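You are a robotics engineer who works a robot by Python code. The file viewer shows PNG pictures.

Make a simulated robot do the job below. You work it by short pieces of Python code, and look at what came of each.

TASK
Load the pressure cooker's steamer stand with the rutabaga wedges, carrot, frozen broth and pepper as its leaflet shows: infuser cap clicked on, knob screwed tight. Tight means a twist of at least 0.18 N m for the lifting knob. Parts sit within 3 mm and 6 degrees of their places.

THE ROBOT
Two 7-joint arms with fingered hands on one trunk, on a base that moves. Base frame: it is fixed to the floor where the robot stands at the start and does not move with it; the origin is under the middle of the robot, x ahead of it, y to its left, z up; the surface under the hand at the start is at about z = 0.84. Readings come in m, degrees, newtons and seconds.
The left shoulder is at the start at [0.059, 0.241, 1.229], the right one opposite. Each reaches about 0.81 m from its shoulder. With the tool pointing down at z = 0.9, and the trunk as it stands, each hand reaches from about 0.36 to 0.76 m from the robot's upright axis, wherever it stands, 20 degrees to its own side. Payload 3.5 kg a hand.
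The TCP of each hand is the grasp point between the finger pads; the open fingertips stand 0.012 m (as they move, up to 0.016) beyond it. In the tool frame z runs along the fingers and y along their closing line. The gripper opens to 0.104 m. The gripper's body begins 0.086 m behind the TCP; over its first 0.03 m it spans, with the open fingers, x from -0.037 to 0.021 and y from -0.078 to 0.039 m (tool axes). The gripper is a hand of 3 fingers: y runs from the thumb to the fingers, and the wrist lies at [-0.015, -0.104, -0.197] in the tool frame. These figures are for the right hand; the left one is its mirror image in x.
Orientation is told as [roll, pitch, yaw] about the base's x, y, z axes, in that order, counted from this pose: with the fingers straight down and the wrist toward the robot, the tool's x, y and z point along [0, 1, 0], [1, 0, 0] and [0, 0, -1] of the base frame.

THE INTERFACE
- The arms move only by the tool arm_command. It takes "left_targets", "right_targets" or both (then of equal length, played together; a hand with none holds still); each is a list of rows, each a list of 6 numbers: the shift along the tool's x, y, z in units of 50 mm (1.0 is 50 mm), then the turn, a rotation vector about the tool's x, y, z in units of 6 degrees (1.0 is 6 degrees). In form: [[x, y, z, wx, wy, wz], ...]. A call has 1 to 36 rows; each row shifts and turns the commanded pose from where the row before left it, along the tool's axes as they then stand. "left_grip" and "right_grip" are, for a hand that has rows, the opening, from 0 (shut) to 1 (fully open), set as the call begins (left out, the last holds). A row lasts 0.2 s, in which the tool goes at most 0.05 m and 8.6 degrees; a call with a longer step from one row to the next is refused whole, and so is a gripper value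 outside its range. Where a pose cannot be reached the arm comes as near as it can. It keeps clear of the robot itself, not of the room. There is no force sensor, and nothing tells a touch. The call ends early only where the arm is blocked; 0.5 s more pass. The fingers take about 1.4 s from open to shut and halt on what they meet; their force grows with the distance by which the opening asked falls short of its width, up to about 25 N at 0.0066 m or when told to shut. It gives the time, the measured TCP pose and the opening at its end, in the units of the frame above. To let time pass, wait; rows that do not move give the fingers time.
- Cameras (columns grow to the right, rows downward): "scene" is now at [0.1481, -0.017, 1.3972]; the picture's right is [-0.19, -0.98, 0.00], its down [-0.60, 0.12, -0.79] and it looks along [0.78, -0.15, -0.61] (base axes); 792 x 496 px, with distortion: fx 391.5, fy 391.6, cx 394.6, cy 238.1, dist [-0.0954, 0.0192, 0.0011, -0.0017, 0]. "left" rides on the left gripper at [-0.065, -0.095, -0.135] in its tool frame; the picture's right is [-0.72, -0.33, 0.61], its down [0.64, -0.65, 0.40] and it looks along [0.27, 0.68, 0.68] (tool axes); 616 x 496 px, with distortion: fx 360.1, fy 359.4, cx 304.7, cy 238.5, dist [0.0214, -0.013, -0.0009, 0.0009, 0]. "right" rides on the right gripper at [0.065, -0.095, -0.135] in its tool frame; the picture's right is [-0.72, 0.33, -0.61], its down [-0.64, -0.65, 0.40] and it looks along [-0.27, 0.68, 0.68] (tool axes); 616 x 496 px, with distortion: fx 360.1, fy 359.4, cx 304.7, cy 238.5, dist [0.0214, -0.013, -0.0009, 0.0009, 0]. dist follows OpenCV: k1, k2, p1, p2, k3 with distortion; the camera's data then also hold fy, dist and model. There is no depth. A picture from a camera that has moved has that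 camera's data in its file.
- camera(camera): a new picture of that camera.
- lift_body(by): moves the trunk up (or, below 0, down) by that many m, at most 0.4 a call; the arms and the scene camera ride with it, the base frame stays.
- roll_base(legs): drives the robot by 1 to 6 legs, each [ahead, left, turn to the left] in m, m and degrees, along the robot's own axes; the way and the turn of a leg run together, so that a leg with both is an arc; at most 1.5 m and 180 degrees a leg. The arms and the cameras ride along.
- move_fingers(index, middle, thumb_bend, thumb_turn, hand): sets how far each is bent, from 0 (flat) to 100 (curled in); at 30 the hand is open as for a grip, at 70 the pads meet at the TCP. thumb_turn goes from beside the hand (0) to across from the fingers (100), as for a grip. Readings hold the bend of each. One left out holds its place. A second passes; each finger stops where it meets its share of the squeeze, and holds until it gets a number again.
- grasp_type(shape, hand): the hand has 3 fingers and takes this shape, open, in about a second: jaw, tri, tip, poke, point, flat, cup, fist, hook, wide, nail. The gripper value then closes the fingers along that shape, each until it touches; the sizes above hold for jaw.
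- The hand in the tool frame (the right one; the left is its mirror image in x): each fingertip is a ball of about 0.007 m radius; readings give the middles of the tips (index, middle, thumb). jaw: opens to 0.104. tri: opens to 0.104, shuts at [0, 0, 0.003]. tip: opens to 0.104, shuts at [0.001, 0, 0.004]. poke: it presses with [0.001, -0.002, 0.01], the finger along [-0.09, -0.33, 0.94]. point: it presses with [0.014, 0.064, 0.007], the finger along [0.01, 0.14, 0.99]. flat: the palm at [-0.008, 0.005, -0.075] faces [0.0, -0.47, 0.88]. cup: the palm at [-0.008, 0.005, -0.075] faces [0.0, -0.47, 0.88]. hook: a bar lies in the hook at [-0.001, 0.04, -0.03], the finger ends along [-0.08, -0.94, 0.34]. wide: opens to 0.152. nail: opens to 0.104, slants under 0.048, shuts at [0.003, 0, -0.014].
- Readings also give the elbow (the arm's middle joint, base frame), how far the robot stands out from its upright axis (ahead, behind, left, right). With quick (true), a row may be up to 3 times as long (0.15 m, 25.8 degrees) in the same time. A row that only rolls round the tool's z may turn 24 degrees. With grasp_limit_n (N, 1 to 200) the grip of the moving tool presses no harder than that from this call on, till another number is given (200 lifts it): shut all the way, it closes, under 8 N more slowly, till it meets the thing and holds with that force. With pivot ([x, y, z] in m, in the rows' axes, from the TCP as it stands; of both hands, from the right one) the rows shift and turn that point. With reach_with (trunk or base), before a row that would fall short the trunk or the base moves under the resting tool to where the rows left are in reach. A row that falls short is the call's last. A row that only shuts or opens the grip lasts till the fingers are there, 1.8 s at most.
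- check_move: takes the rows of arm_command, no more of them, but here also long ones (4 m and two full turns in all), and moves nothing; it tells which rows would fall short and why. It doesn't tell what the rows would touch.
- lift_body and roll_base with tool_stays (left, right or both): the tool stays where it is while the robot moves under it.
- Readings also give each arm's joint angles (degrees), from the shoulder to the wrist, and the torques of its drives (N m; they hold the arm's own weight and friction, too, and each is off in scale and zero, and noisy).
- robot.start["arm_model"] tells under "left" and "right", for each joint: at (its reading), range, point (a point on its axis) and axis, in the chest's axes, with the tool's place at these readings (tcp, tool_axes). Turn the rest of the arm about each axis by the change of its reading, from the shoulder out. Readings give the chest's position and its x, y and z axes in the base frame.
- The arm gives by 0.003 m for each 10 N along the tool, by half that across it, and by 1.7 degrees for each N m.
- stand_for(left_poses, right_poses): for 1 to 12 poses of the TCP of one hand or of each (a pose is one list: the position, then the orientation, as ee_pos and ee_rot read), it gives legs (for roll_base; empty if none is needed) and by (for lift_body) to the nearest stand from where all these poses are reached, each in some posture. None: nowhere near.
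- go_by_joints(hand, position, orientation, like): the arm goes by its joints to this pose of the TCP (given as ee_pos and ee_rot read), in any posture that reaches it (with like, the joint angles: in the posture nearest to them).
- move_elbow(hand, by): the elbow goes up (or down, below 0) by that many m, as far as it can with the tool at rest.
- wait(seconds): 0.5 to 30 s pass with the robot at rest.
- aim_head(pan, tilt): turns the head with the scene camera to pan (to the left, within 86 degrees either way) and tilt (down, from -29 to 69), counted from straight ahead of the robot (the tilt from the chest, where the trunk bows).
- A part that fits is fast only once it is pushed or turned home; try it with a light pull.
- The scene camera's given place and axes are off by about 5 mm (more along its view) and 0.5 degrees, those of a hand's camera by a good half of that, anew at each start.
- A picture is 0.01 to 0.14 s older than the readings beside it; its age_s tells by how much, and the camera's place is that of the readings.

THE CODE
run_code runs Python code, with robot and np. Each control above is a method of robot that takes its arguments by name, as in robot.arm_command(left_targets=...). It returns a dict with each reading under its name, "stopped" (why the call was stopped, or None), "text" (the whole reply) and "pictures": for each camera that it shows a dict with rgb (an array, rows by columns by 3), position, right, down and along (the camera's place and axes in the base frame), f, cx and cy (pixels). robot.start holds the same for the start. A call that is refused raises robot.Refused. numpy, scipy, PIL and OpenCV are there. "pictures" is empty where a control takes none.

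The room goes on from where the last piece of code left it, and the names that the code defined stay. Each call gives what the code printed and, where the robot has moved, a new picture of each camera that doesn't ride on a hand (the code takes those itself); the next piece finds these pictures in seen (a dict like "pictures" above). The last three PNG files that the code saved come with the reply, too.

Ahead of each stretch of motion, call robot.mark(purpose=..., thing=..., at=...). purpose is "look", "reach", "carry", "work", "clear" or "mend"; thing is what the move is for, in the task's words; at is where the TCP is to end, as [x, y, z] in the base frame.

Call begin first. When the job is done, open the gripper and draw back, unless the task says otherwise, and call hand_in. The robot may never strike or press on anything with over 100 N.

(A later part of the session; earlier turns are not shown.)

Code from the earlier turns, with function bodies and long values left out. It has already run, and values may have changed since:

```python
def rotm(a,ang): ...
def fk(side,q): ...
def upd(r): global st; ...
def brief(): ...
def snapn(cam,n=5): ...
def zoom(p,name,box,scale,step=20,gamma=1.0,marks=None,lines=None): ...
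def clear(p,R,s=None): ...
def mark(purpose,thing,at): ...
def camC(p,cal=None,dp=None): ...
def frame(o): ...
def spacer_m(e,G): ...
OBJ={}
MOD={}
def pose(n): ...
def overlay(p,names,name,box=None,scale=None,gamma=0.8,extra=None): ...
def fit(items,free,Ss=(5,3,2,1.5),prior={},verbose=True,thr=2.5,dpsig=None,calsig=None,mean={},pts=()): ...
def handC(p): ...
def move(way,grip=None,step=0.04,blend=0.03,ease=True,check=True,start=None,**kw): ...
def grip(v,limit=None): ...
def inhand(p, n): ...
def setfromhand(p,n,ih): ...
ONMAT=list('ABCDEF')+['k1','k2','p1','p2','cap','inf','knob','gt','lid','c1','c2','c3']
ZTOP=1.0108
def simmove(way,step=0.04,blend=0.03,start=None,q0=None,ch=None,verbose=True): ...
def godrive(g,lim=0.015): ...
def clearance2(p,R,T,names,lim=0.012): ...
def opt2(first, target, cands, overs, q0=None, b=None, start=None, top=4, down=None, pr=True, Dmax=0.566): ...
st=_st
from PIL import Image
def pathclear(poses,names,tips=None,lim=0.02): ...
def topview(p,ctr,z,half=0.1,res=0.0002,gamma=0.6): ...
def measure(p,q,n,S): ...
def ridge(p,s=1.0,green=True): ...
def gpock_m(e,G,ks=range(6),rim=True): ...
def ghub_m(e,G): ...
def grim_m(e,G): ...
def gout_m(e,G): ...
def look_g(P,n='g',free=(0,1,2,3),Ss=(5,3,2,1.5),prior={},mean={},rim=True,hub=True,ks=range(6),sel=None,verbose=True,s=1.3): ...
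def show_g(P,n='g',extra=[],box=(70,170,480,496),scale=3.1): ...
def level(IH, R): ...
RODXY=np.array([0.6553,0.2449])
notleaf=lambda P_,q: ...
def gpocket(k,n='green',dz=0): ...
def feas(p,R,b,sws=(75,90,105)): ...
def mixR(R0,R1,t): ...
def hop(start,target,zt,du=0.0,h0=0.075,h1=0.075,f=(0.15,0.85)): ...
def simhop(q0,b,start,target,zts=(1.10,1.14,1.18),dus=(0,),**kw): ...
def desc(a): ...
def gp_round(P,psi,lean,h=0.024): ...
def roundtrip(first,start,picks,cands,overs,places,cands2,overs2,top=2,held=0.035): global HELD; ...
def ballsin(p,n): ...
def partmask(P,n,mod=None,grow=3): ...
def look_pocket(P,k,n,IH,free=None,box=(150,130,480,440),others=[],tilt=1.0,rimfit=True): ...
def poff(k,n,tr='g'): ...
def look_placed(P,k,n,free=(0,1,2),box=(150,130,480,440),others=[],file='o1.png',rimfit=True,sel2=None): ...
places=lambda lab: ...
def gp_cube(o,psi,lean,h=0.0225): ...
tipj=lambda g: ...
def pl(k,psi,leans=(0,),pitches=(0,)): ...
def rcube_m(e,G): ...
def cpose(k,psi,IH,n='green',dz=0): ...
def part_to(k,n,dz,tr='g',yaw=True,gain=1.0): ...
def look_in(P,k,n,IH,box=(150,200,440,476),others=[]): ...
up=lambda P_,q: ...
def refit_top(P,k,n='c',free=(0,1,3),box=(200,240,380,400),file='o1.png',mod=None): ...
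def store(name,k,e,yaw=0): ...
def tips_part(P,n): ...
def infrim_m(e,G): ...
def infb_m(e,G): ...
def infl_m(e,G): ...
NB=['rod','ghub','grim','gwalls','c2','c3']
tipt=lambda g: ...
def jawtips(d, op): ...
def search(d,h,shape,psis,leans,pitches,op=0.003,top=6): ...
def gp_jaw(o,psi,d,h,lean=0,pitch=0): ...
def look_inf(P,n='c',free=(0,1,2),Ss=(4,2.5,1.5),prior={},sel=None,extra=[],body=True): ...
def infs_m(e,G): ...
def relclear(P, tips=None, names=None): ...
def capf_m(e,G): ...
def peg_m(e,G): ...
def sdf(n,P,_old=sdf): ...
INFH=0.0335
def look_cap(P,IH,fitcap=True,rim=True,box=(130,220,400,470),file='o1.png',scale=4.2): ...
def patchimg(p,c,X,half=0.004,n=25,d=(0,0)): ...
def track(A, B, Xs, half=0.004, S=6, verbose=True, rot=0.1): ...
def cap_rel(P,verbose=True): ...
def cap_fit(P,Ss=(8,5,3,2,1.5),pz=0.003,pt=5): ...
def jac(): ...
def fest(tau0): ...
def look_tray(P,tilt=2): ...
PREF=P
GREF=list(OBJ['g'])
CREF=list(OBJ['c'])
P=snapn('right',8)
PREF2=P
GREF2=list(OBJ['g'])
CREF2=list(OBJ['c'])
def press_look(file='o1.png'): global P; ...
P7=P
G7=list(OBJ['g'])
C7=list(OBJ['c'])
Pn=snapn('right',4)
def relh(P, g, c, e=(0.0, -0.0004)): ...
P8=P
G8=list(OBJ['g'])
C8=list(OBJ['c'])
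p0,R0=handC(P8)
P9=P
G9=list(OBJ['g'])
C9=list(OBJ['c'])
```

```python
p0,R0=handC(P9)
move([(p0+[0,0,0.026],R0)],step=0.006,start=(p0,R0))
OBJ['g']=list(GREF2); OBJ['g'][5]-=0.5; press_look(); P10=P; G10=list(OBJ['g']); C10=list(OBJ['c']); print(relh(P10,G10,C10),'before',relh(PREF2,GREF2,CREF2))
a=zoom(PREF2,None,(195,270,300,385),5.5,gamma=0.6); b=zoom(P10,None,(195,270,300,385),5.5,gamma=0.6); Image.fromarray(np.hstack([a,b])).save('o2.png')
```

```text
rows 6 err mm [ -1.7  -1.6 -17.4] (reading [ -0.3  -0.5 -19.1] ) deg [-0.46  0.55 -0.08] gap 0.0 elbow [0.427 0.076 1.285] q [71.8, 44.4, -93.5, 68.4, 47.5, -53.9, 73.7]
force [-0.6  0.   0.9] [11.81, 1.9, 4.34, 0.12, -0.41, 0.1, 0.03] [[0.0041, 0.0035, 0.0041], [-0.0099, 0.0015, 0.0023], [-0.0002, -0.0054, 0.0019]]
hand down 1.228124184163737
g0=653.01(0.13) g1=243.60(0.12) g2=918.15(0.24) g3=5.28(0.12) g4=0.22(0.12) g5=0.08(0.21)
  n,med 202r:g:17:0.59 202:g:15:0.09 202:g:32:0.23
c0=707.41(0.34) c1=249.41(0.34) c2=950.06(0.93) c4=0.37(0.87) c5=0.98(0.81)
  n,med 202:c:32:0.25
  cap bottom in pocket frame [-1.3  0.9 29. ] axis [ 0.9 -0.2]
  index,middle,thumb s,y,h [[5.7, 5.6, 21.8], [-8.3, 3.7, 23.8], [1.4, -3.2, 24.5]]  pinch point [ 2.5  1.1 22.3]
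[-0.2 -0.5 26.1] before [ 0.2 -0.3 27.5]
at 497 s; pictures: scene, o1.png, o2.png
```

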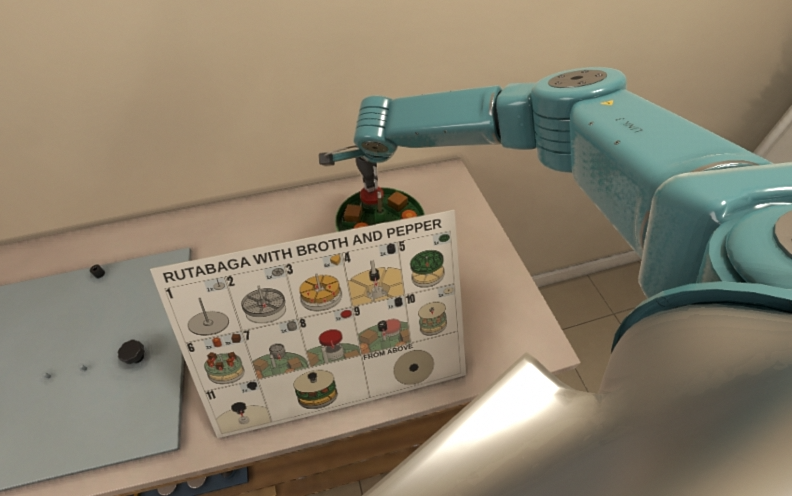

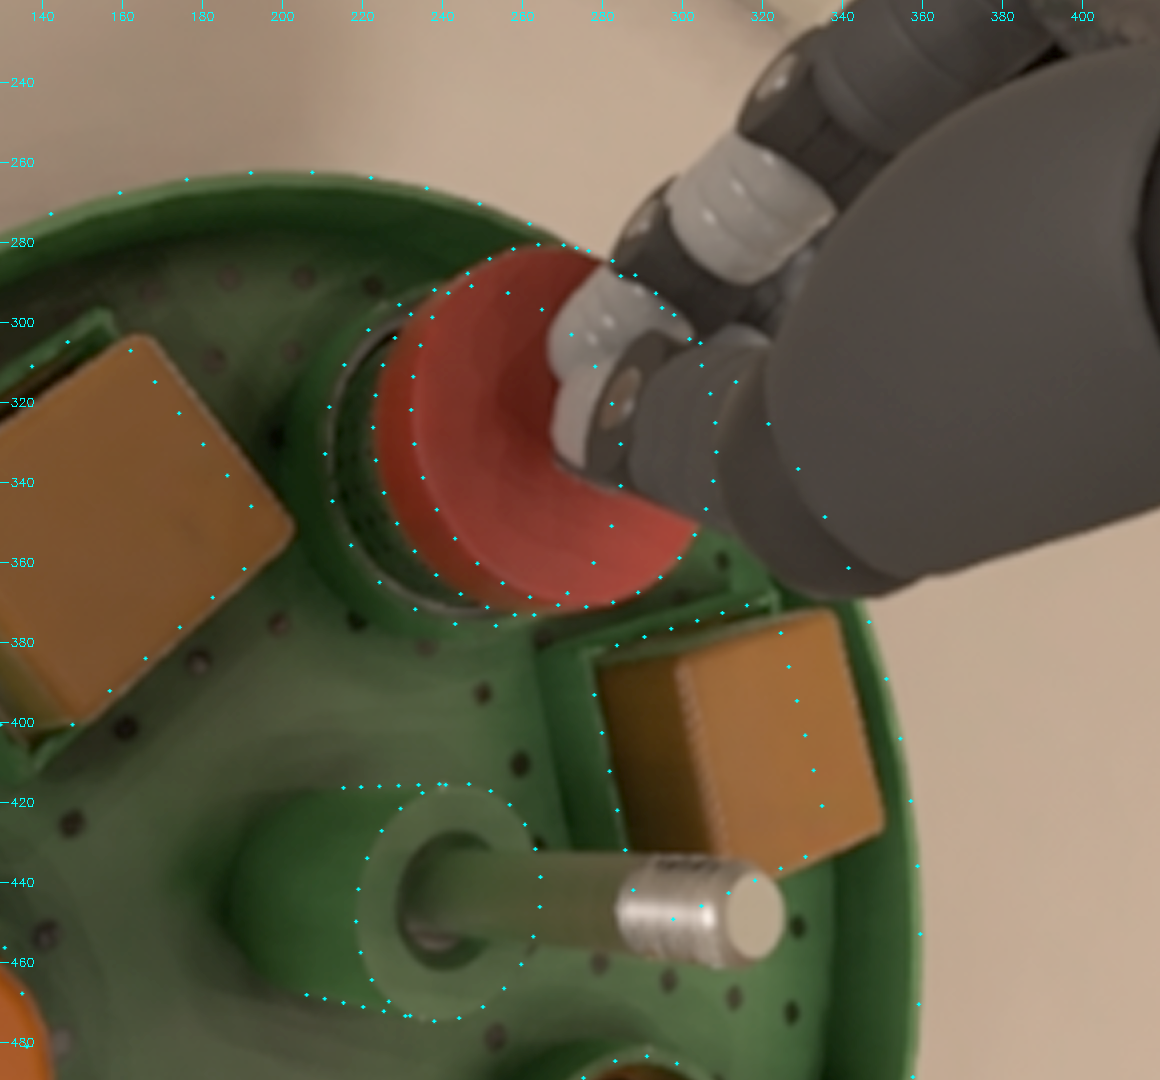

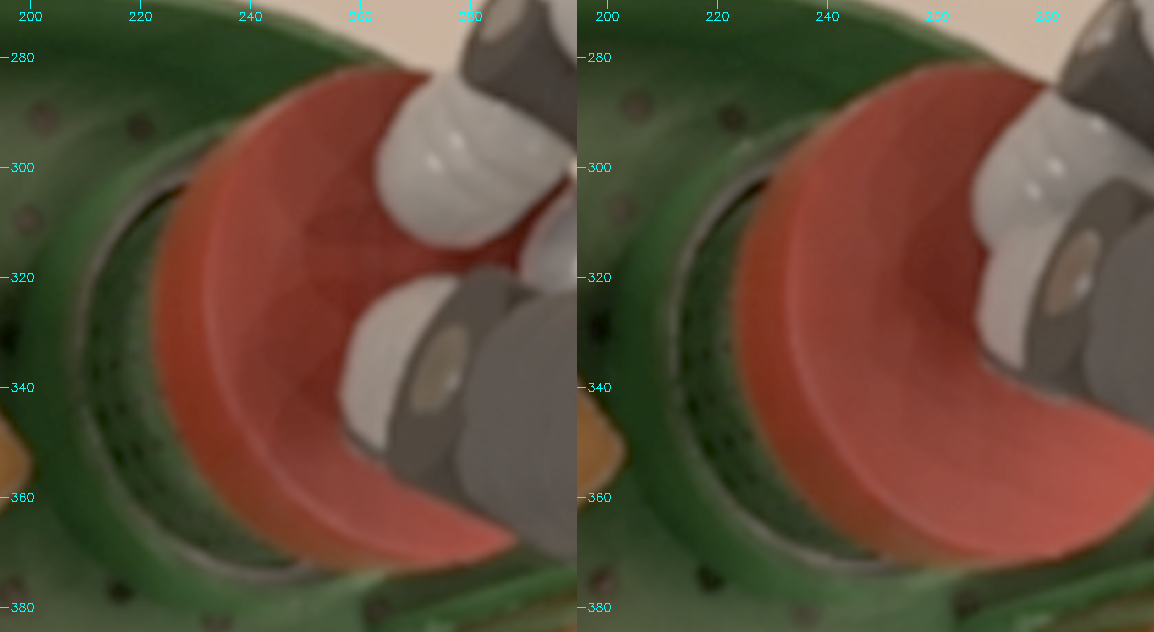

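```python
OBJ['green'][3]=5.3
def restore():
    for n,k,ee in(('k1',2,(-0.1,-1.5)),('k2',4,(-0.9,0.8)),('c2',1,(-1,-0.6)),('c3',5,(-1,0.8)),('c1',3,(0.4,-0.6)),('inf',0,(0,-0.4))): store(n,k,ee)
    OBJ['inf'][2]+=INFH-0.0302
restore()
o=gpocket(0,'g'); t,R=frame(o); capb=t+R@np.array([-0.0001,-0.0004,0.026]); dg=pose('green')[:3]-pose('g')[:3]
best=[]
for psi in range(-24,-5,2):
    tg=gp_jaw(capb,psi,0.0462,0.0055); c=clearance2(tg[0]+dg,tg[1],jawtips(0.0462,0.0045)[0],NB,lim=0.03); print(psi,c[:4])
```

```text
-24 [(3.5, 'thumb', 'c2'), (7.6, 'index', 'grim'), (8.1, 'middle', 'grim'), (11.3, 'thumb', 'ghub')]
-22 [(4.7, 'thumb', 'c2'), (7.6, 'index', 'grim'), (8.0, 'middle', 'grim'), (10.0, 'thumb', 'ghub')]
-20 [(5.9, 'thumb', 'c2'), (7.6, 'index', 'grim'), (7.9, 'middle', 'grim'), (8.8, 'thumb', 'ghub')]
-18 [(7.1, 'thumb', 'c2'), (7.6, 'index', 'grim'), (7.6, 'thumb', 'ghub'), (7.8, 'middle', 'grim')]
-16 [(6.4, 'thumb', 'ghub'), (6.6, 'thumb', 'rod'), (7.6, 'index', 'grim'), (7.7, 'middle', 'grim')]
-14 [(5.2, 'thumb', 'rod'), (5.3, 'thumb', 'ghub'), (7.6, 'index', 'grim'), (7.7, 'middle', 'grim')]
-12 [(3.8, 'thumb', 'rod'), (4.2, 'thumb', 'ghub'), (7.6, 'index', 'grim'), (7.7, 'middle', 'grim')]
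-10 [(2.4, 'thumb', 'rod'), (3.3, 'thumb', 'ghub'), (7.6, 'index', 'grim'), (7.7, 'middle', 'grim')]
-8 [(1.1, 'thumb', 'rod'), (2.4, 'thumb', 'ghub'), (7.6, 'index', 'grim'), (7.6, 'middle', 'grim')]
-6 [(-0.1, 'thumb', 'rod'), (1.5, 'thumb', 'ghub'), (7.6, 'index', 'grim'), (7.6, 'middle', 'grim')]
at 497 s; pictures: none, as the robot has not moved
```

```python
p0,R0=handC(P10); tg=gp_jaw(capb,-18,0.0462,0.0055)
move([(np.r_[tg[0][:2],p0[2]+0.003],tg[1])],step=0.006,grip=0.52,start=(p0,R0))
P=snapn('right',8); look_tray(P)
def cap_ctr(P,h=0.026):
    o=gpocket(0,'g'); t,R=frame(o); OBJ['c']=[*(t+R@np.array([-0.0001,-0.0004,h])),0,o[4],o[5]]; cap_fit(P,Ss=(5,3,2,1.5),pz=0.0006,pt=0.7)
cap_ctr(P); print(st['right_finger_gap'])
p0,R0=handC(P); tg=gp_jaw(pose('c'),-18,0.0462,0.0055); print((tg[0]-p0)*1000)
if st['right_finger_gap']>0.05:
    move([(np.r_[tg[0][:2],p0[2]-0.005],tg[1]),tg],step=0.007,blend=0.002,start=(p0,R0))
    P=snapn('right',8); look_tray(P); cap_ctr(P)
overlay(P,['c',('g',gpock_m),('g',gout_m),('g',ghub_m)],'o1.png',box=(130,220,420,490),scale=4,gamma=0.7);
```

```text
rows 12 err mm [0.8 1.4 0.7] (reading [1.  2.4 0.6] ) deg [ 0.06 -0.15  0.18] gap 0.0532 elbow [0.427 0.085 1.279] q [71.1, 43.2, -92.6, 71.0, 40.5, -61.6, 87.6]
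g0=653.60(0.12) g1=244.92(0.15) g2=917.39(0.23) g3=5.19(0.14) g4=0.18(0.14) g5=-0.09(0.20)
  n,med 203r:g:15:0.11 203:g:14:0.12 203:g:26:0.25
c0=709.24(0.31) c1=249.81(0.28) c2=946.87(0.53) c4=-0.02(0.53) c5=0.07(0.52)
  n,med 203:c:36:0.33
  cap bottom in pocket frame [-0.1 -0.1 26.4] axis [0.2 0.2]
  index,middle,thumb s,y,h [[8.3, 33.9, 29.2], [-8.0, 33.0, 29.7], [2.9, -36.0, 29.6]]  pinch point [ 3.8 -2.3 29.1]
0.0532
[  0.058   -0.9595 -23.9878]
rows 5 err mm [ 0.  -0.5 -0.4] (reading [ 2.5 -0.2 -1.3] ) deg [ 0.05 -0.16  0.26] gap 0.0532 elbow [0.421 0.091 1.265] q [68.4, 41.3, -92.6, 66.9, 39.0, -58.5, 88.3]
g0=653.51(0.16) g1=244.77(0.15) g2=918.61(0.20) g3=5.31(0.19) g4=0.06(0.14) g5=-0.04(0.22)
  n,med 204r:g:13:0.10 204:g:12:0.14 204:g:21:0.19
c0=709.33(0.33) c1=249.66(0.29) c2=947.58(0.54) c4=0.11(0.53) c5=0.11(0.57)
  n,med 204:c:28:0.34
  cap bottom in pocket frame [ 0.1 -0.3 25.9] axis [ 0.1 -0.1]
  index,middle,thumb s,y,h [[7.0, 34.3, 4.1], [-9.3, 33.4, 4.7], [1.6, -35.6, 4.5]]  pinch point [ 2.5 -1.9  4. ]
at 501 s; pictures: scene, o1.png
```

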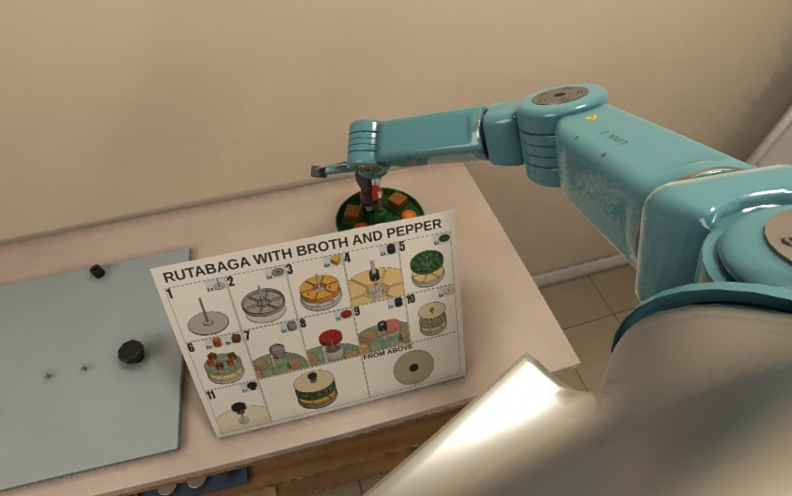

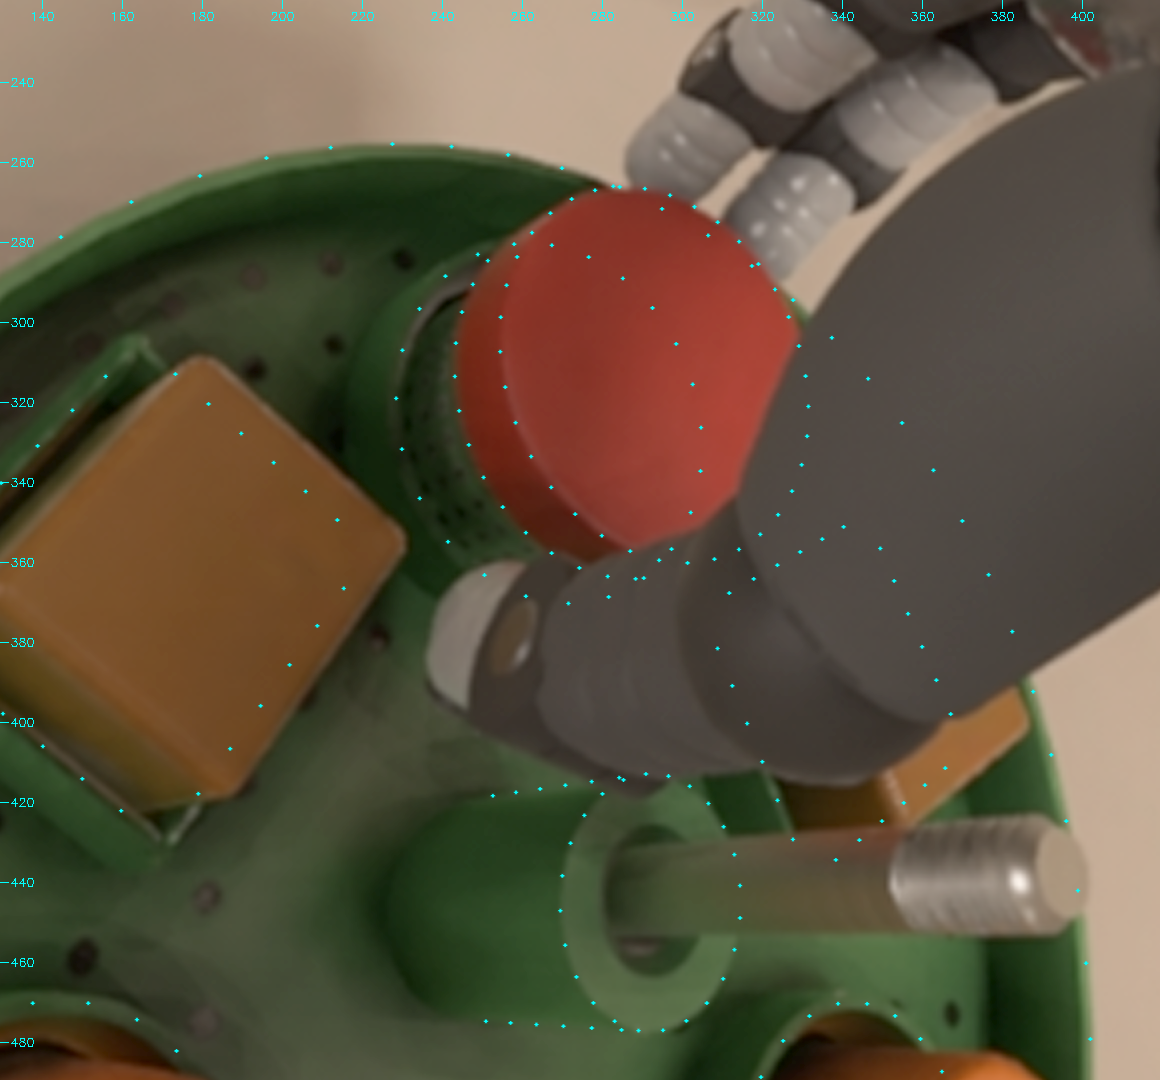

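```python
grip(0,8); Pa=snapn('right',12); p0,R0=handC(Pa); cap_fit(Pa,Ss=(4,2.5,1.5),pz=0.0006,pt=0.7); IH=inhand(Pa,'c')
mark('work','infuser cap',p0+[0,0,0.006])
move([(p0+[0,0,0.0065],R0)],step=0.003,ease=False,start=(p0,R0))
P=snapn('right',12); look_tray(P); setfromhand(P,'c',IH); cap_fit(P,Ss=(4,2.5,1.5),pz=0.0006,pt=0.7)
a=zoom(Pa,None,(210,280,290,375),7,gamma=0.45); b=zoom(P,None,(210,280,290,375),7,gamma=0.45); Image.fromarray(np.hstack([a,b])).save('o1.png')
```

```text
gap 0.0395 bend [55.0, 55.0, 54.0, 100.0] tips [[0.006, 0.0261, 0.0047], [-0.0121, 0.0269, 0.0039], [0.0005, -0.0273, 0.0036]]
c0=707.79(0.39) c1=250.00(0.32) c2=947.68(0.57) c4=0.11(0.57) c5=-0.13(0.63)
  n,med 205:c:20:0.22
  cap bottom in pocket frame [-1.4  0.2 26. ] axis [-0.1 -0. ]
  index,middle,thumb s,y,h [[7.9, 26.7, 3.2], [-10.2, 27.5, 4.0], [2.4, -26.7, 4.2]]  pinch point [ 2.8 -0.4  3.9]
rows 3 err mm [-0.7  0.8 -0.1] (reading [ 1.5  1.  -0.4] ) deg [ 0.02  0.02 -0.07] gap 0.0389 elbow [0.427 0.086 1.27 ] q [69.0, 41.9, -92.3, 68.3, 39.2, -59.6, 88.0]
g0=652.71(0.13) g1=245.43(0.13) g2=917.43(0.20) g3=5.36(0.15) g4=0.21(0.14) g5=-0.06(0.19)
  n,med 206r:g:16:0.12 206:g:13:0.19 206:g:32:0.30
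c0=706.74(0.37) c1=250.77(0.31) c2=954.09(0.54) c4=-0.04(0.52) c5=-0.16(0.61)
  n,med 206:c:20:0.19
  cap bottom in pocket frame [-1.7  0.4 33.6] axis [-0.1  0.3]
  index,middle,thumb s,y,h [[8.0, 27.0, 3.3], [-10.1, 27.8, 4.0], [2.5, -26.4, 4.2]]  pinch point [ 2.9 -0.1  4. ]
at 504 s; pictures: scene, o1.png
```

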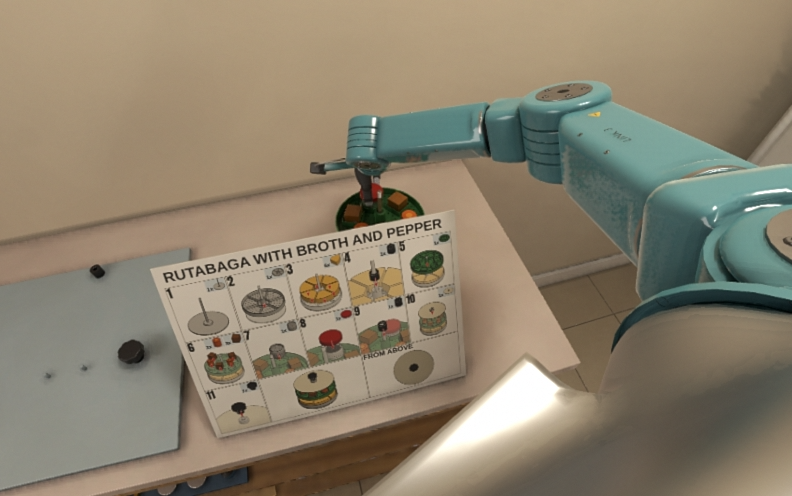

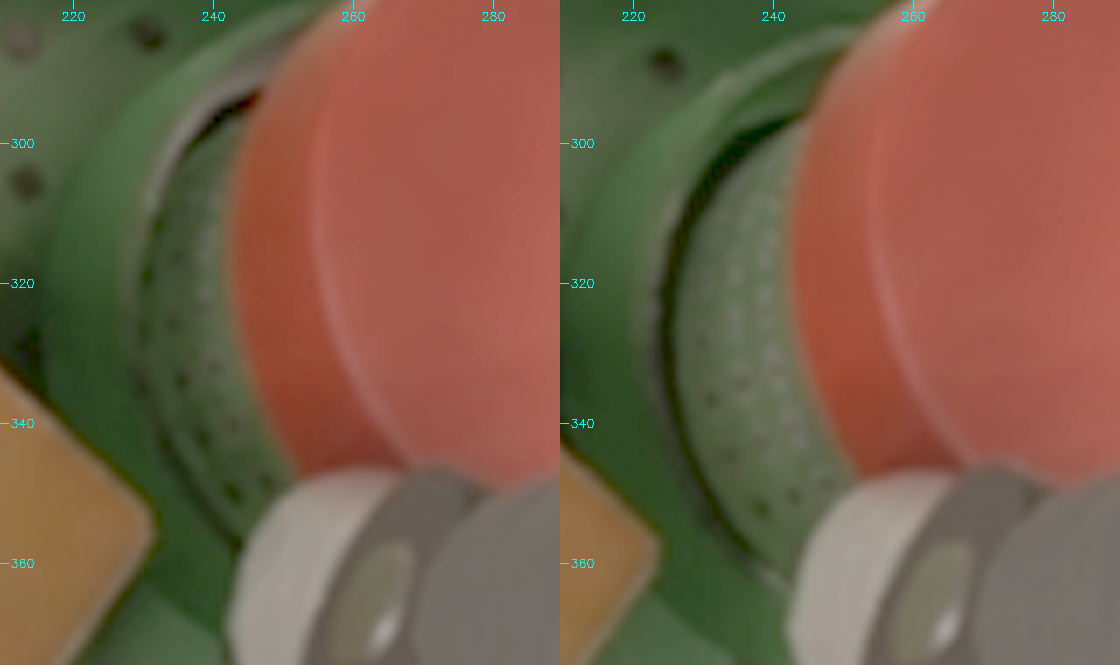

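```python
p0,R0=handC(P); o=gpocket(0,'g'); t,R=frame(o); e=R.T@(pose('c')[:3]-t)
tan=rotm([0,0,1],np.radians(2))@R[:,1]; rad=R[:,0]
tp=p0-rad*e[0]+tan*(0.0030+0.0040-e[1])+[0,0,-0.0035]; mark('carry','infuser with pepper',tp)
move([(p0-rad*e[0]+tan*0.002+[0,0,-0.003],R0),(tp,R0)],step=0.002,blend=0.001,ease=False,start=(p0,R0))
P=snapn('right',8); OBJ['g'][3]+=3; OBJ['green'][3]=8.5; restore(); setfromhand(P,'c',IH); look_tray(P); cap_fit(P,Ss=(4,2.5,1.5),pz=0.0006,pt=0.7)
overlay(P,['c',('g',gpock_m),('g',gout_m),('g',ghub_m)],'o1.png',box=(130,220,420,490),scale=4,gamma=0.7);
```

```text
rows 5 err mm [ 0.9 -2.4 -2. ] (reading [ 3.6 -0.9 -2.7] ) deg [0.02 0.   0.13] gap 0.0389 elbow [0.426 0.095 1.267] q [68.5, 40.3, -92.2, 66.2, 39.2, -59.0, 87.8]
g0=652.87(0.17) g1=243.99(0.15) g2=917.18(0.20) g3=8.57(0.19) g4=0.01(0.13) g5=-0.32(0.24)
  n,med 207r:g:14:0.11 207:g:10:0.10 207:g:34:0.23
c0=708.60(0.37) c1=255.08(0.31) c2=948.75(0.56) c4=-0.35(0.55) c5=-0.46(0.63)
  n,med 207:c:20:0.25
  cap bottom in pocket frame [ 0.9  2.6 28.3] axis [-0.1  0.4]
  index,middle,thumb s,y,h [[7.9, 26.8, 3.2], [-10.2, 27.6, 3.9], [2.4, -26.6, 4.1]]  pinch point [ 2.8 -0.3  3.9]
at 505 s; pictures: scene, o1.png
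```

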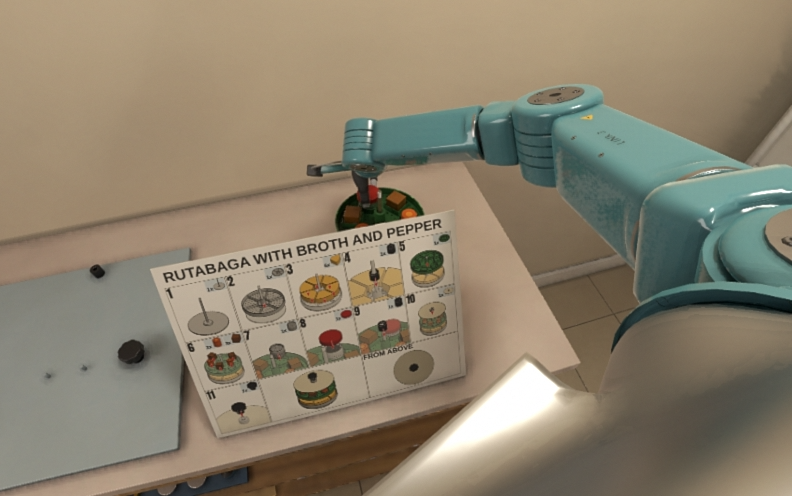

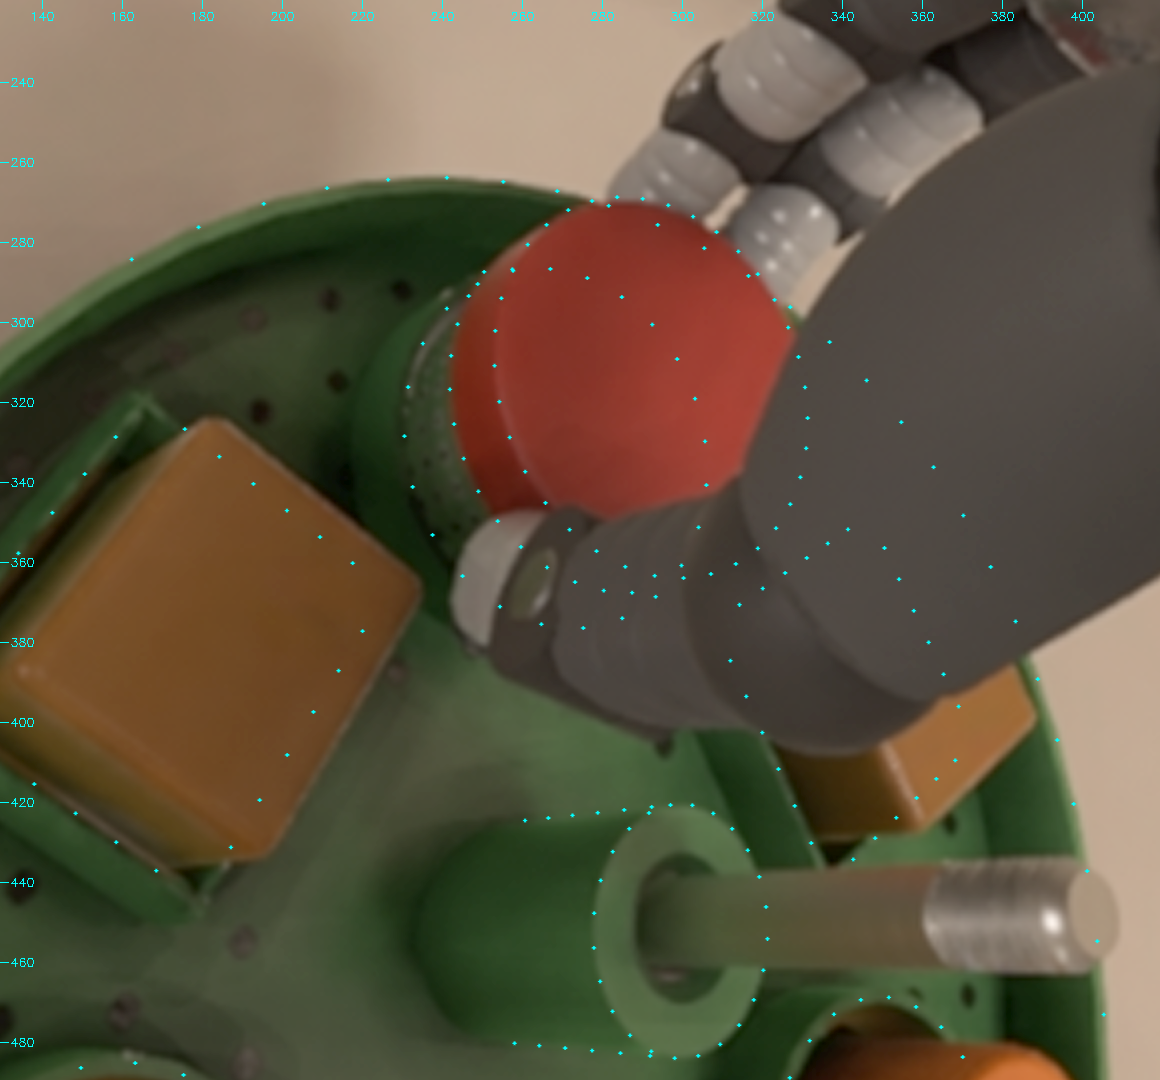

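```python
p0,R0=handC(P); o=gpocket(0,'g'); t,R=frame(o); e=R.T@(pose('c')[:3]-t)
t1=p0-R[:,0]*e[0]*0.7-R[:,1]*e[1]*0.9
move([(t1,R0),(t1+[0,0,-0.0017],R0)],step=0.0025,blend=0.0003,ease=False,start=(p0,R0))
P=snapn('right',8); setfromhand(P,'c',IH); look_tray(P); cap_fit(P,Ss=(4,2.5,1.5),pz=0.0006,pt=0.7)
overlay(P,['c',('g',gpock_m),('g',gout_m),('g',ghub_m)],'o1.png',box=(130,220,420,490),scale=4,gamma=0.7);
```

```text
rows 2 err mm [-0.1  1.1  1.4] (reading [0.9 1.9 1.1] ) deg [ 0.07  0.07 -0.16] gap 0.0389 elbow [0.427 0.093 1.265] q [68.4, 40.8, -92.1, 66.7, 38.9, -59.0, 88.1]
g0=653.40(0.15) g1=245.03(0.15) g2=917.45(0.19) g3=8.54(0.18) g4=0.17(0.12) g5=-0.13(0.21)
  n,med 208r:g:15:0.15 208:g:11:0.08 208:g:33:0.23
c0=708.03(0.38) c1=253.71(0.31) c2=948.48(0.56) c4=0.07(0.55) c5=-0.18(0.63)
  n,med 208:c:20:0.15
  cap bottom in pocket frame [-0.6  0.6 27.9] axis [-0.   0.1]
  index,middle,thumb s,y,h [[8.0, 27.0, 3.1], [-10.1, 27.8, 3.8], [2.5, -26.4, 4.1]]  pinch point [ 2.9 -0.1  3.9]
at 506 s; pictures: scene, o1.png
```

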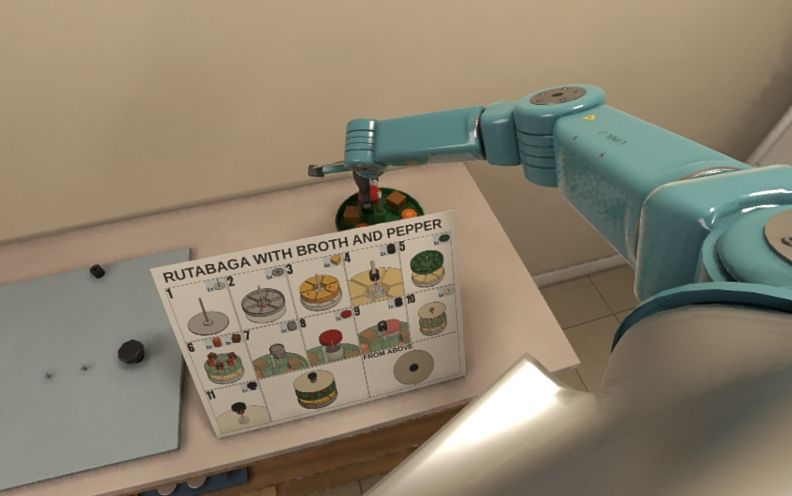

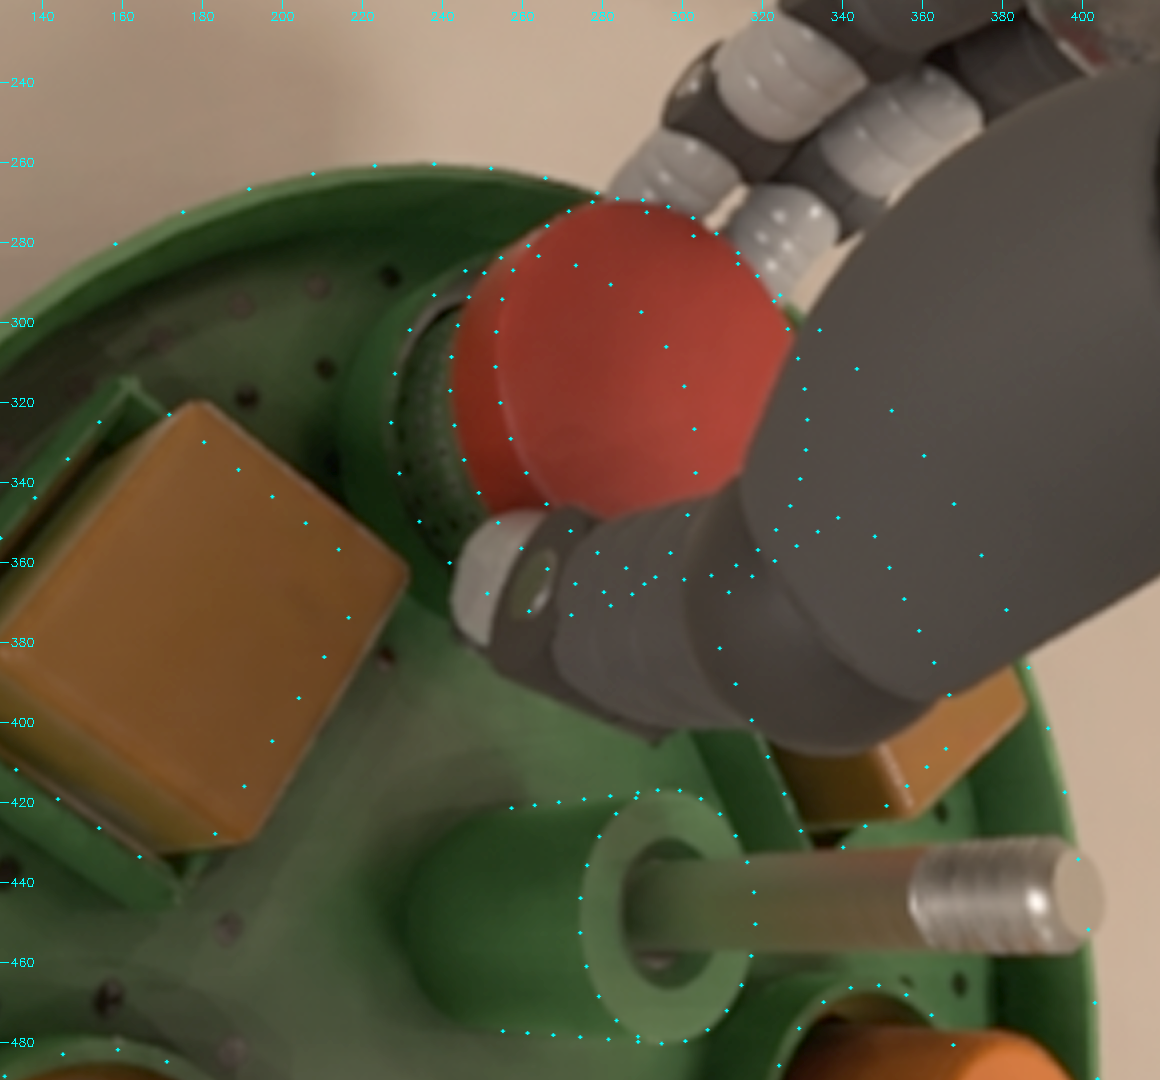

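```python
p0,R0=handC(P); move([(p0+[0,0,-0.0013],R0)],ease=False,start=(p0,R0))
mark('clear','infuser cap',p0+[0,0,0.1]); grip(0.5)
P=snapn('right',8); look_tray(P); cap_ctr(P)
overlay(P,['c',('g',gpock_m),('g',gout_m),('g',ghub_m)],'o1.png',box=(130,220,420,490),scale=4,gamma=0.7)
print(RODXY,ZTOP)
```

```text
rows 1 err mm [ 0.8  0.  -0.5] (reading [ 1.5  1.8 -0.6] ) deg [-0.06 -0.14  0.11] gap 0.0389 elbow [0.425 0.093 1.266] q [68.2, 40.6, -92.1, 66.3, 38.9, -58.8, 88.1]
gap 0.0506 bend [50.0, 50.0, 50.0, 100.0] tips [[0.006, 0.033, 0.0035], [-0.0112, 0.033, 0.0041], [0.0002, -0.0337, 0.0033]]
g0=654.54(0.12) g1=244.68(0.13) g2=917.17(0.17) g3=8.47(0.13) g4=0.05(0.12) g5=-0.20(0.20)
  n,med 209r:g:17:0.16 209:g:11:0.08 209:g:23:0.23
c0=709.19(0.35) c1=253.73(0.30) c2=946.48(0.56) c4=-0.06(0.55) c5=-0.37(0.59)
  n,med 209:c:24:0.25
  cap bottom in pocket frame [-0.5  0.9 26.1] axis [-0.1  0.1]
  index,middle,thumb s,y,h [[7.8, 33.8, 4.8], [-9.4, 33.8, 4.1], [2.0, -32.9, 4.7]]  pinch point [ 2.7 -0.2  4.3]
[0.6553 0.2449] 1.0108
at 507 s; pictures: scene, o1.png
```

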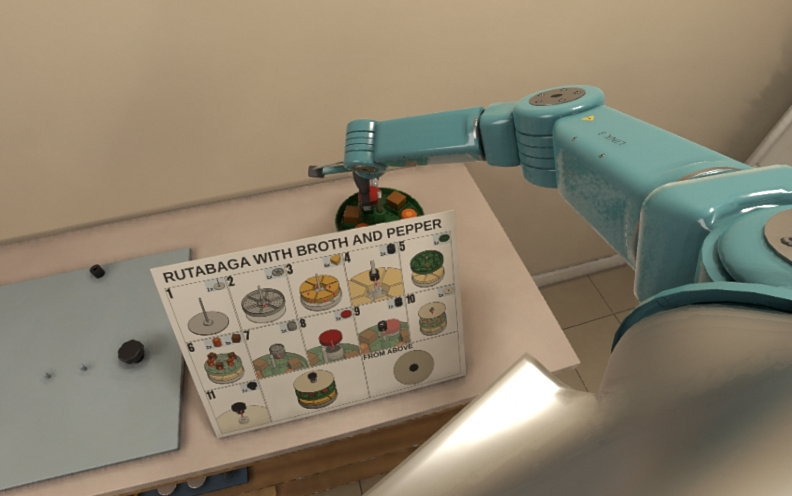

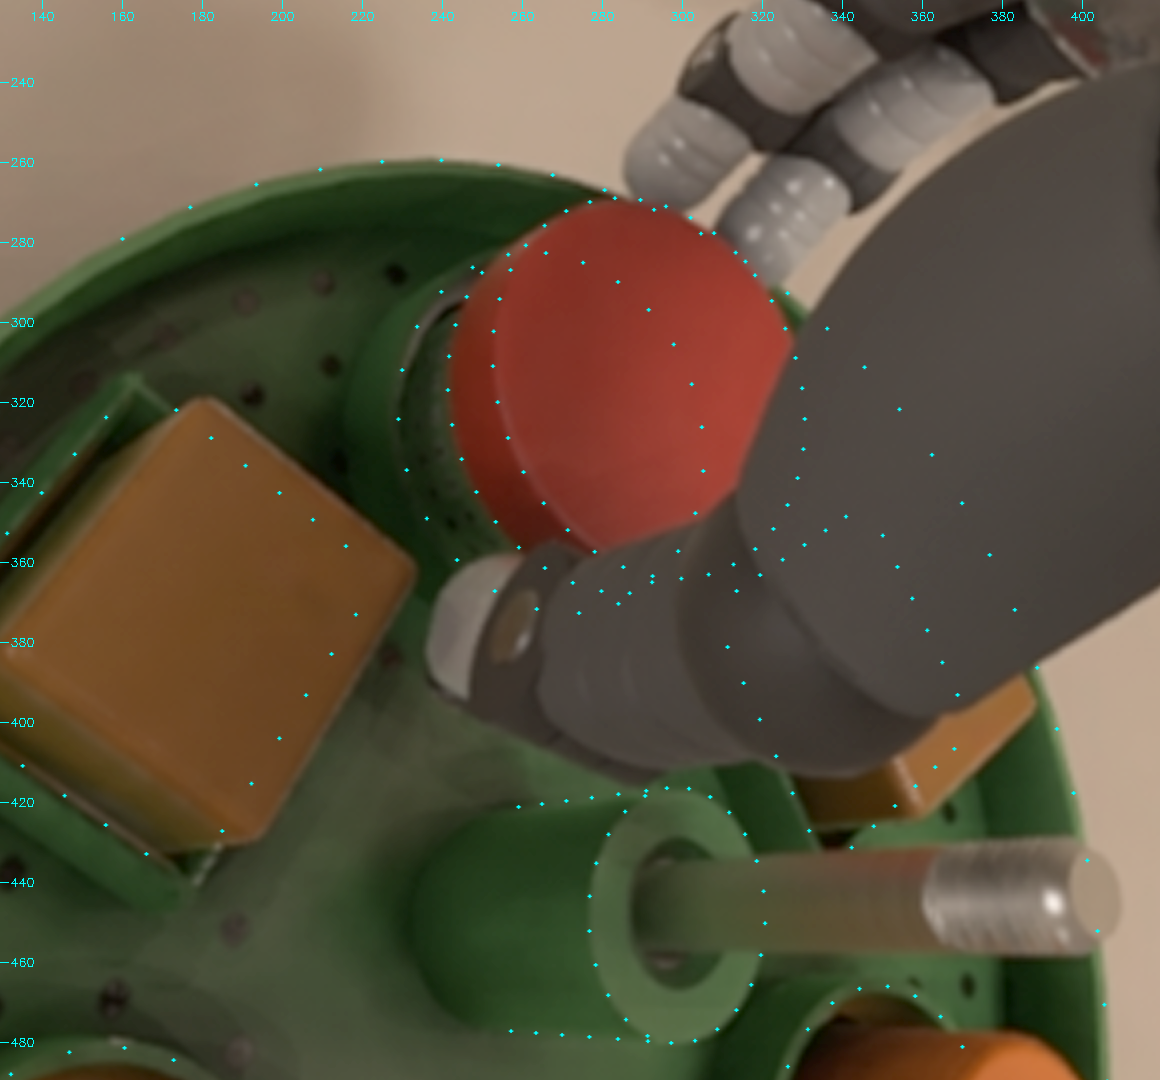

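```python
OBJ['green']=[0.6550,0.2448,0.9178,8.5,0,0]; restore(); store('inf',0,(-0.5,0.9)); OBJ['inf'][2]+=INFH-0.0302; store('cap',0,(-0.5,0.9)); OBJ['cap'][2]+=0.026
p0,R0=handC(P); first=[(p0+[0,0,0.02],R0),(p0+[0,0,0.10],R0)]
print(pathclear([(p0,R0)]+first,['rod','ghub','c2','c3','cap'])); print(ONMAT,pose('p2'))
seat=np.r_[RODXY,0.958]
for lean in(0,10,15,20,30):
    tg=gp_round(seat,15,lean,0.013); print(lean,clearance2(*tg,tipt(0.018),['rod','cap','c1','c2','c3','k1','k2'],lim=0.03)[:4],clearance2(*tg,tipt(0.034),['rod','cap','c1','c2','c3','k1','k2'],lim=0.03)[:3],clear(*tg))
cands=[(0.02,v,h) for v in(0.7,0.78,0.86) for h in(25,35,45)]
cands2=[(0.015,v,h) for v in(0.0,0.1,0.2,0.3) for h in(20,30,42)]
for lean in(15,25):
    res=roundtrip(first,(p0,R0),[('p2 %d psi %d'%(lean,psi),gp_round(pose('p2'),psi,lean,0.013)) for psi in(0,15)],cands,[(1.18,None,0)],lambda _:[(psi,gp_round(seat,psi,lean,0.013)) for psi in(5,25)],cands2,[(1.18,None,0)])
```

```text
[(1.9, ('thumb', 'cap')), (3.3, ('index', 'cap')), (3.9, ('middle', 'cap')), (4.9, ('thumb', 'c2')), (9.5, ('thumb', 'ghub')), (9.8, ('thumb', 'rod'))]
['p2', 'knob', 'lid'] [0.7358 0.8431 0.8515 0.    ]
0 [(-0.9, 'middle', 'rod'), (4.0, 'thumb', 'rod'), (5.8, 'index', 'rod'), (12.9, 'index', 'cap')] [(-0.9, 'middle', 'rod'), (8.0, 'index', 'cap'), (12.0, 'thumb', 'rod')] (np.float64(0.018), np.float64(0.185))
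10 [(4.0, 'thumb', 'rod'), (5.2, 'middle', 'rod'), (5.8, 'index', 'rod'), (12.9, 'index', 'cap')] [(5.2, 'middle', 'rod'), (8.0, 'index', 'cap'), (12.0, 'thumb', 'rod')] (np.float64(0.028), np.float64(0.183))
15 [(4.0, 'thumb', 'rod'), (5.8, 'index', 'rod'), (8.1, 'middle', 'rod'), (12.9, 'index', 'cap')] [(8.0, 'index', 'cap'), (8.1, 'middle', 'rod'), (12.0, 'thumb', 'rod')] (np.float64(0.032), np.float64(0.182))
20 [(4.0, 'thumb', 'rod'), (5.8, 'index', 'rod'), (10.8, 'middle', 'rod'), (12.9, 'index', 'cap')] [(8.0, 'index', 'cap'), (10.8, 'middle', 'rod'), (12.0, 'thumb', 'rod')] (np.float64(0.039), np.float64(0.181))
30 [(4.0, 'thumb', 'rod'), (5.8, 'index', 'rod'), (13.0, 'index', 'cap'), (15.6, 'middle', 'rod')] [(8.0, 'index', 'cap'), (12.0, 'thumb', 'rod'), (13.8, 'index', 'rod')] (np.float64(0.045), np.float64(0.179))
Traceback (most recent call last):
  File "code89", line 9, in opt2
    T=simtrip(first,g,(np.r_[p[:2]+d,o[0]],Ro),down or [(p+[0,0,0.12],R),(p,R)],verbose=False,q0=q0,b=b,start=start); T['g']=list(g); T['zt']=o
  File "code55", line 14, in simtrip
    b=base() if b is None else b; pt,Rt=rel(*over,b,g); a=simmove(first+[(pt,Rt)],blend=0.05,verbose=verbose,q0=q0,ch=chestC(b),start=start); sw=sweep(a['q'],pt,Rt,b,g)
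                                                          ~~~~~~~^^^^^^^^^^^^^^^^^^^^^^^^^^^^^^^^^^^^^^^^^^^^^^^^^^^^^^^^^^^^^^^^^^^^^^^^^^^
  File "code52", line 3, in simmove
    rows,poses=plan(way,step,blend,start=start); cp,cR=ch or chestnow(); Q,e=simik(st['right_joint angles'] if q0 is None else q0,poses,cp,cR,sub=2)
                                                                             ~~~~~^^^^^^^^^^^^^^^^^^^^^^^^^^^^^^^^^^^^^^^^^^^^^^^^^^^^^^^^^^^^^^^^^^
  File "code49", line 10, in simik
    p,R_,J=jac(q); e=np.r_[pt-p,Rot.from_matrix(Rt@R_.T).as_rotvec()]
           ~~~^^^
TypeError: jac() takes 0 positional arguments but 1 was given
at 507 s; pictures: none, as the robot has not moved
```

```python
jacC=jac
def jac(q):
    p,R_,pts,ax=fk('right',q); return p,R_,np.r_[np.cross(ax,p-pts).T,ax.T]
def fest(tau0):
    J=jacC()[:3]; dt=np.array(st['right_joint torques'])-tau0; w=1/np.array([0.6,0.6,0.4,0.4,0.08,0.08,0.08]); return np.linalg.lstsq(J.T*w[:,None],dt*w,rcond=None)[0]
for lean in(15,25):
    res=roundtrip(first,(p0,R0),[('p2 %d psi %d'%(lean,psi),gp_round(pose('p2'),psi,lean,0.013)) for psi in(-10,5)],cands,[(1.18,None,0)],lambda _:[(psi,gp_round(seat,psi,lean,0.013)) for psi in(0,25)],cands2,[(1.18,None,0)])
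```

```text
pick p2 15 psi -10 1.19 g [0.02, 0.78, 35] over (1.18, None, 0) m 37 leaf 0.040 wall 0.092 rod 0.151 q2 50 dq 10 [ 58.  28. -89.  39.  36. -34.  96.]
     place 0 0.50 g [0.015, 0.1, 30] over (1.18, None, 0) m 37 leaf 0.017 wall 0.106 rod 0.129 q2 42 dq 10 [ 69.  29. -89.  69.  35. -54.  96.]
     place 25 1.16 g [0.015, 0.0, 42] over (1.18, None, 0) m 37 leaf 0.036 wall 0.106 rod 0.129 q2 44 dq 10 [ 69.  34. -88.  62.  50. -39.  69.]
pick p2 15 psi 5 -35.59 g [0.02, 0.7, 45] over (1.18, None, 0) m 38 leaf -1.000 wall 0.072 rod 0.149 q2 57 dq 10 [ 57.  35. -88.  40.  43. -26.  85.]
     place 0 0.49 g [0.015, 0.0, 42] over (1.18, None, 0) m 35 leaf 0.017 wall 0.102 rod 0.129 q2 48 dq 9 [ 69.  29. -88.  64.  35. -58. 102.]
     place 25 1.06 g [0.015, 0.0, 42] over (1.18, None, 0) m 38 leaf 0.033 wall 0.102 rod 0.129 q2 49 dq 9 [ 69.  34. -88.  62.  50. -39.  69.]
pick p2 25 psi -10 0.78 g [0.02, 0.78, 35] over (1.18, None, 0) m 41 leaf 0.025 wall 0.094 rod 0.151 q2 55 dq 10 [ 55.  33. -86.  44.  28. -25. 108.]
     place 0 0.35 g [0.015, 0.1, 30] over (1.18, None, 0) m 41 leaf 0.013 wall 0.107 rod 0.129 q2 47 dq 9 [ 65.  34. -87.  73.  30. -45. 103.]
     place 25 0.76 g [0.015, 0.0, 42] over (1.18, None, 0) m 41 leaf 0.025 wall 0.107 rod 0.129 q2 49 dq 10 [ 67.  37. -88.  62.  57. -28.  67.]
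pick p2 25 psi 5 -35.81 g [0.02, 0.7, 45] over (1.18, None, 0) m 39 leaf -1.000 wall 0.073 rod 0.148 q2 62 dq 11 [ 54.  38. -87.  41.  43. -15.  90.]
     place 0 0.35 g [0.015, 0.0, 42] over (1.18, None, 0) m 39 leaf 0.013 wall 0.102 rod 0.129 q2 52 dq 10 [ 64.  34. -85.  70.  28. -50. 110.]
     place 25 0.41 g [0.015, 0.0, 42] over (1.18, None, 0) m 39 leaf 0.015 wall 0.102 rod 0.129 q2 53 dq 10 [ 67.  37. -87.  62.  57. -28.  66.]
at 507 s; pictures: none, as the robot has not moved
```

```python
HELD=[0.03]; tg=gp_round(pose('p2'),-10,15,0.013); y=R0[:,1].copy(); y[2]=0
first=[(p0-y*0.0006+[0,0,0.02],R0),(p0+[0,0,0.10],R0)]
T=opt2(first,tg,[(0.02,0.78,35)],[(1.18,None,0)],start=(p0,R0))[0]; assert T['s']>0.7
move(T['way'],step=0.03,blend=0.02,start=(p0,R0))
mark('reach','second spacer',tg[0])
upd(robot.grasp_type(shape='tip',hand='right'))
godrive(T['g'])
way=[(tg[0]+[0,0,0.12],tg[1]),(tg[0]+[0,0,0.04],tg[1])]
s=simmove(way+[tg]); assert s['m']>15 and s['leaf']>0.02 and s['err']<0.002
move(way,grip=0.37,step=0.035,blend=0.04)
P=snapn('right')
OBJ['s']=list(pose('p2'))+[0,0]; MOD['s']=spacer_m
S3_=[('s',i) for i in range(3)]; S5=[('s',i) for i in(0,1,2,4,5)]
fit([(P,'s')],S3_,Ss=(7,4,2.5,1.5),prior={('s',2):0.001}); ballsin(P,'s')
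overlay(P,['s'],'o1.png',gamma=0.7,box=(190,240,350,400));
```

```text
1.19 g [ 0.02  0.78 35.  ] over (1.18, None, 0) m 37 leaf 0.040 wall 0.092 rod 0.151 err 0.0000 q2 50 dq 10 q [ 58.  28. -89.  39.  36. -34.  96.]
rows 9 err mm [ 1.4 -2.2 -0. ] (reading [ 2.2 -1.2  0. ] ) deg [-0.05  0.52 -0.34] gap 0.0511 elbow [0.432 0.064 1.344] q [87.1, 48.8, -80.6, 79.5, 52.6, -73.9, 83.8]
sweep clearance leaf, wall, rod [0.169 0.089 0.151]
base [ 0.02   0.774 34.3  ]
sim q [ 59.  26. -88.  38.  36. -34.  96.] err 0.0000 margin 35 (j4) leaf 0.050 wall 0.098 q2max 48 dq 11 elb [0.44 0.64 1.2 ]
rows 9 err mm [-1.  -0.5 -0.1] (reading [-0.7  0.8 -0.8] ) deg [ 0.06  0.13 -0.04] gap 0.039 elbow [0.457 0.607 1.226] q [61.4, 33.2, -87.2, 51.3, 35.1, -42.0, 97.4]
s0=734.39(0.45) s1=842.34(0.19) s2=851.66(0.86)
  n,med 210:s:19:0.10
  index,middle,thumb s,y,h [[-0.9, 27.4, 52.1], [-22.2, -2.7, 98.8], [-1.7, -25.5, 53.4]]  pinch point [ 0.3  0.3 52.7]
at 516 s; pictures: scene, o1.png
```

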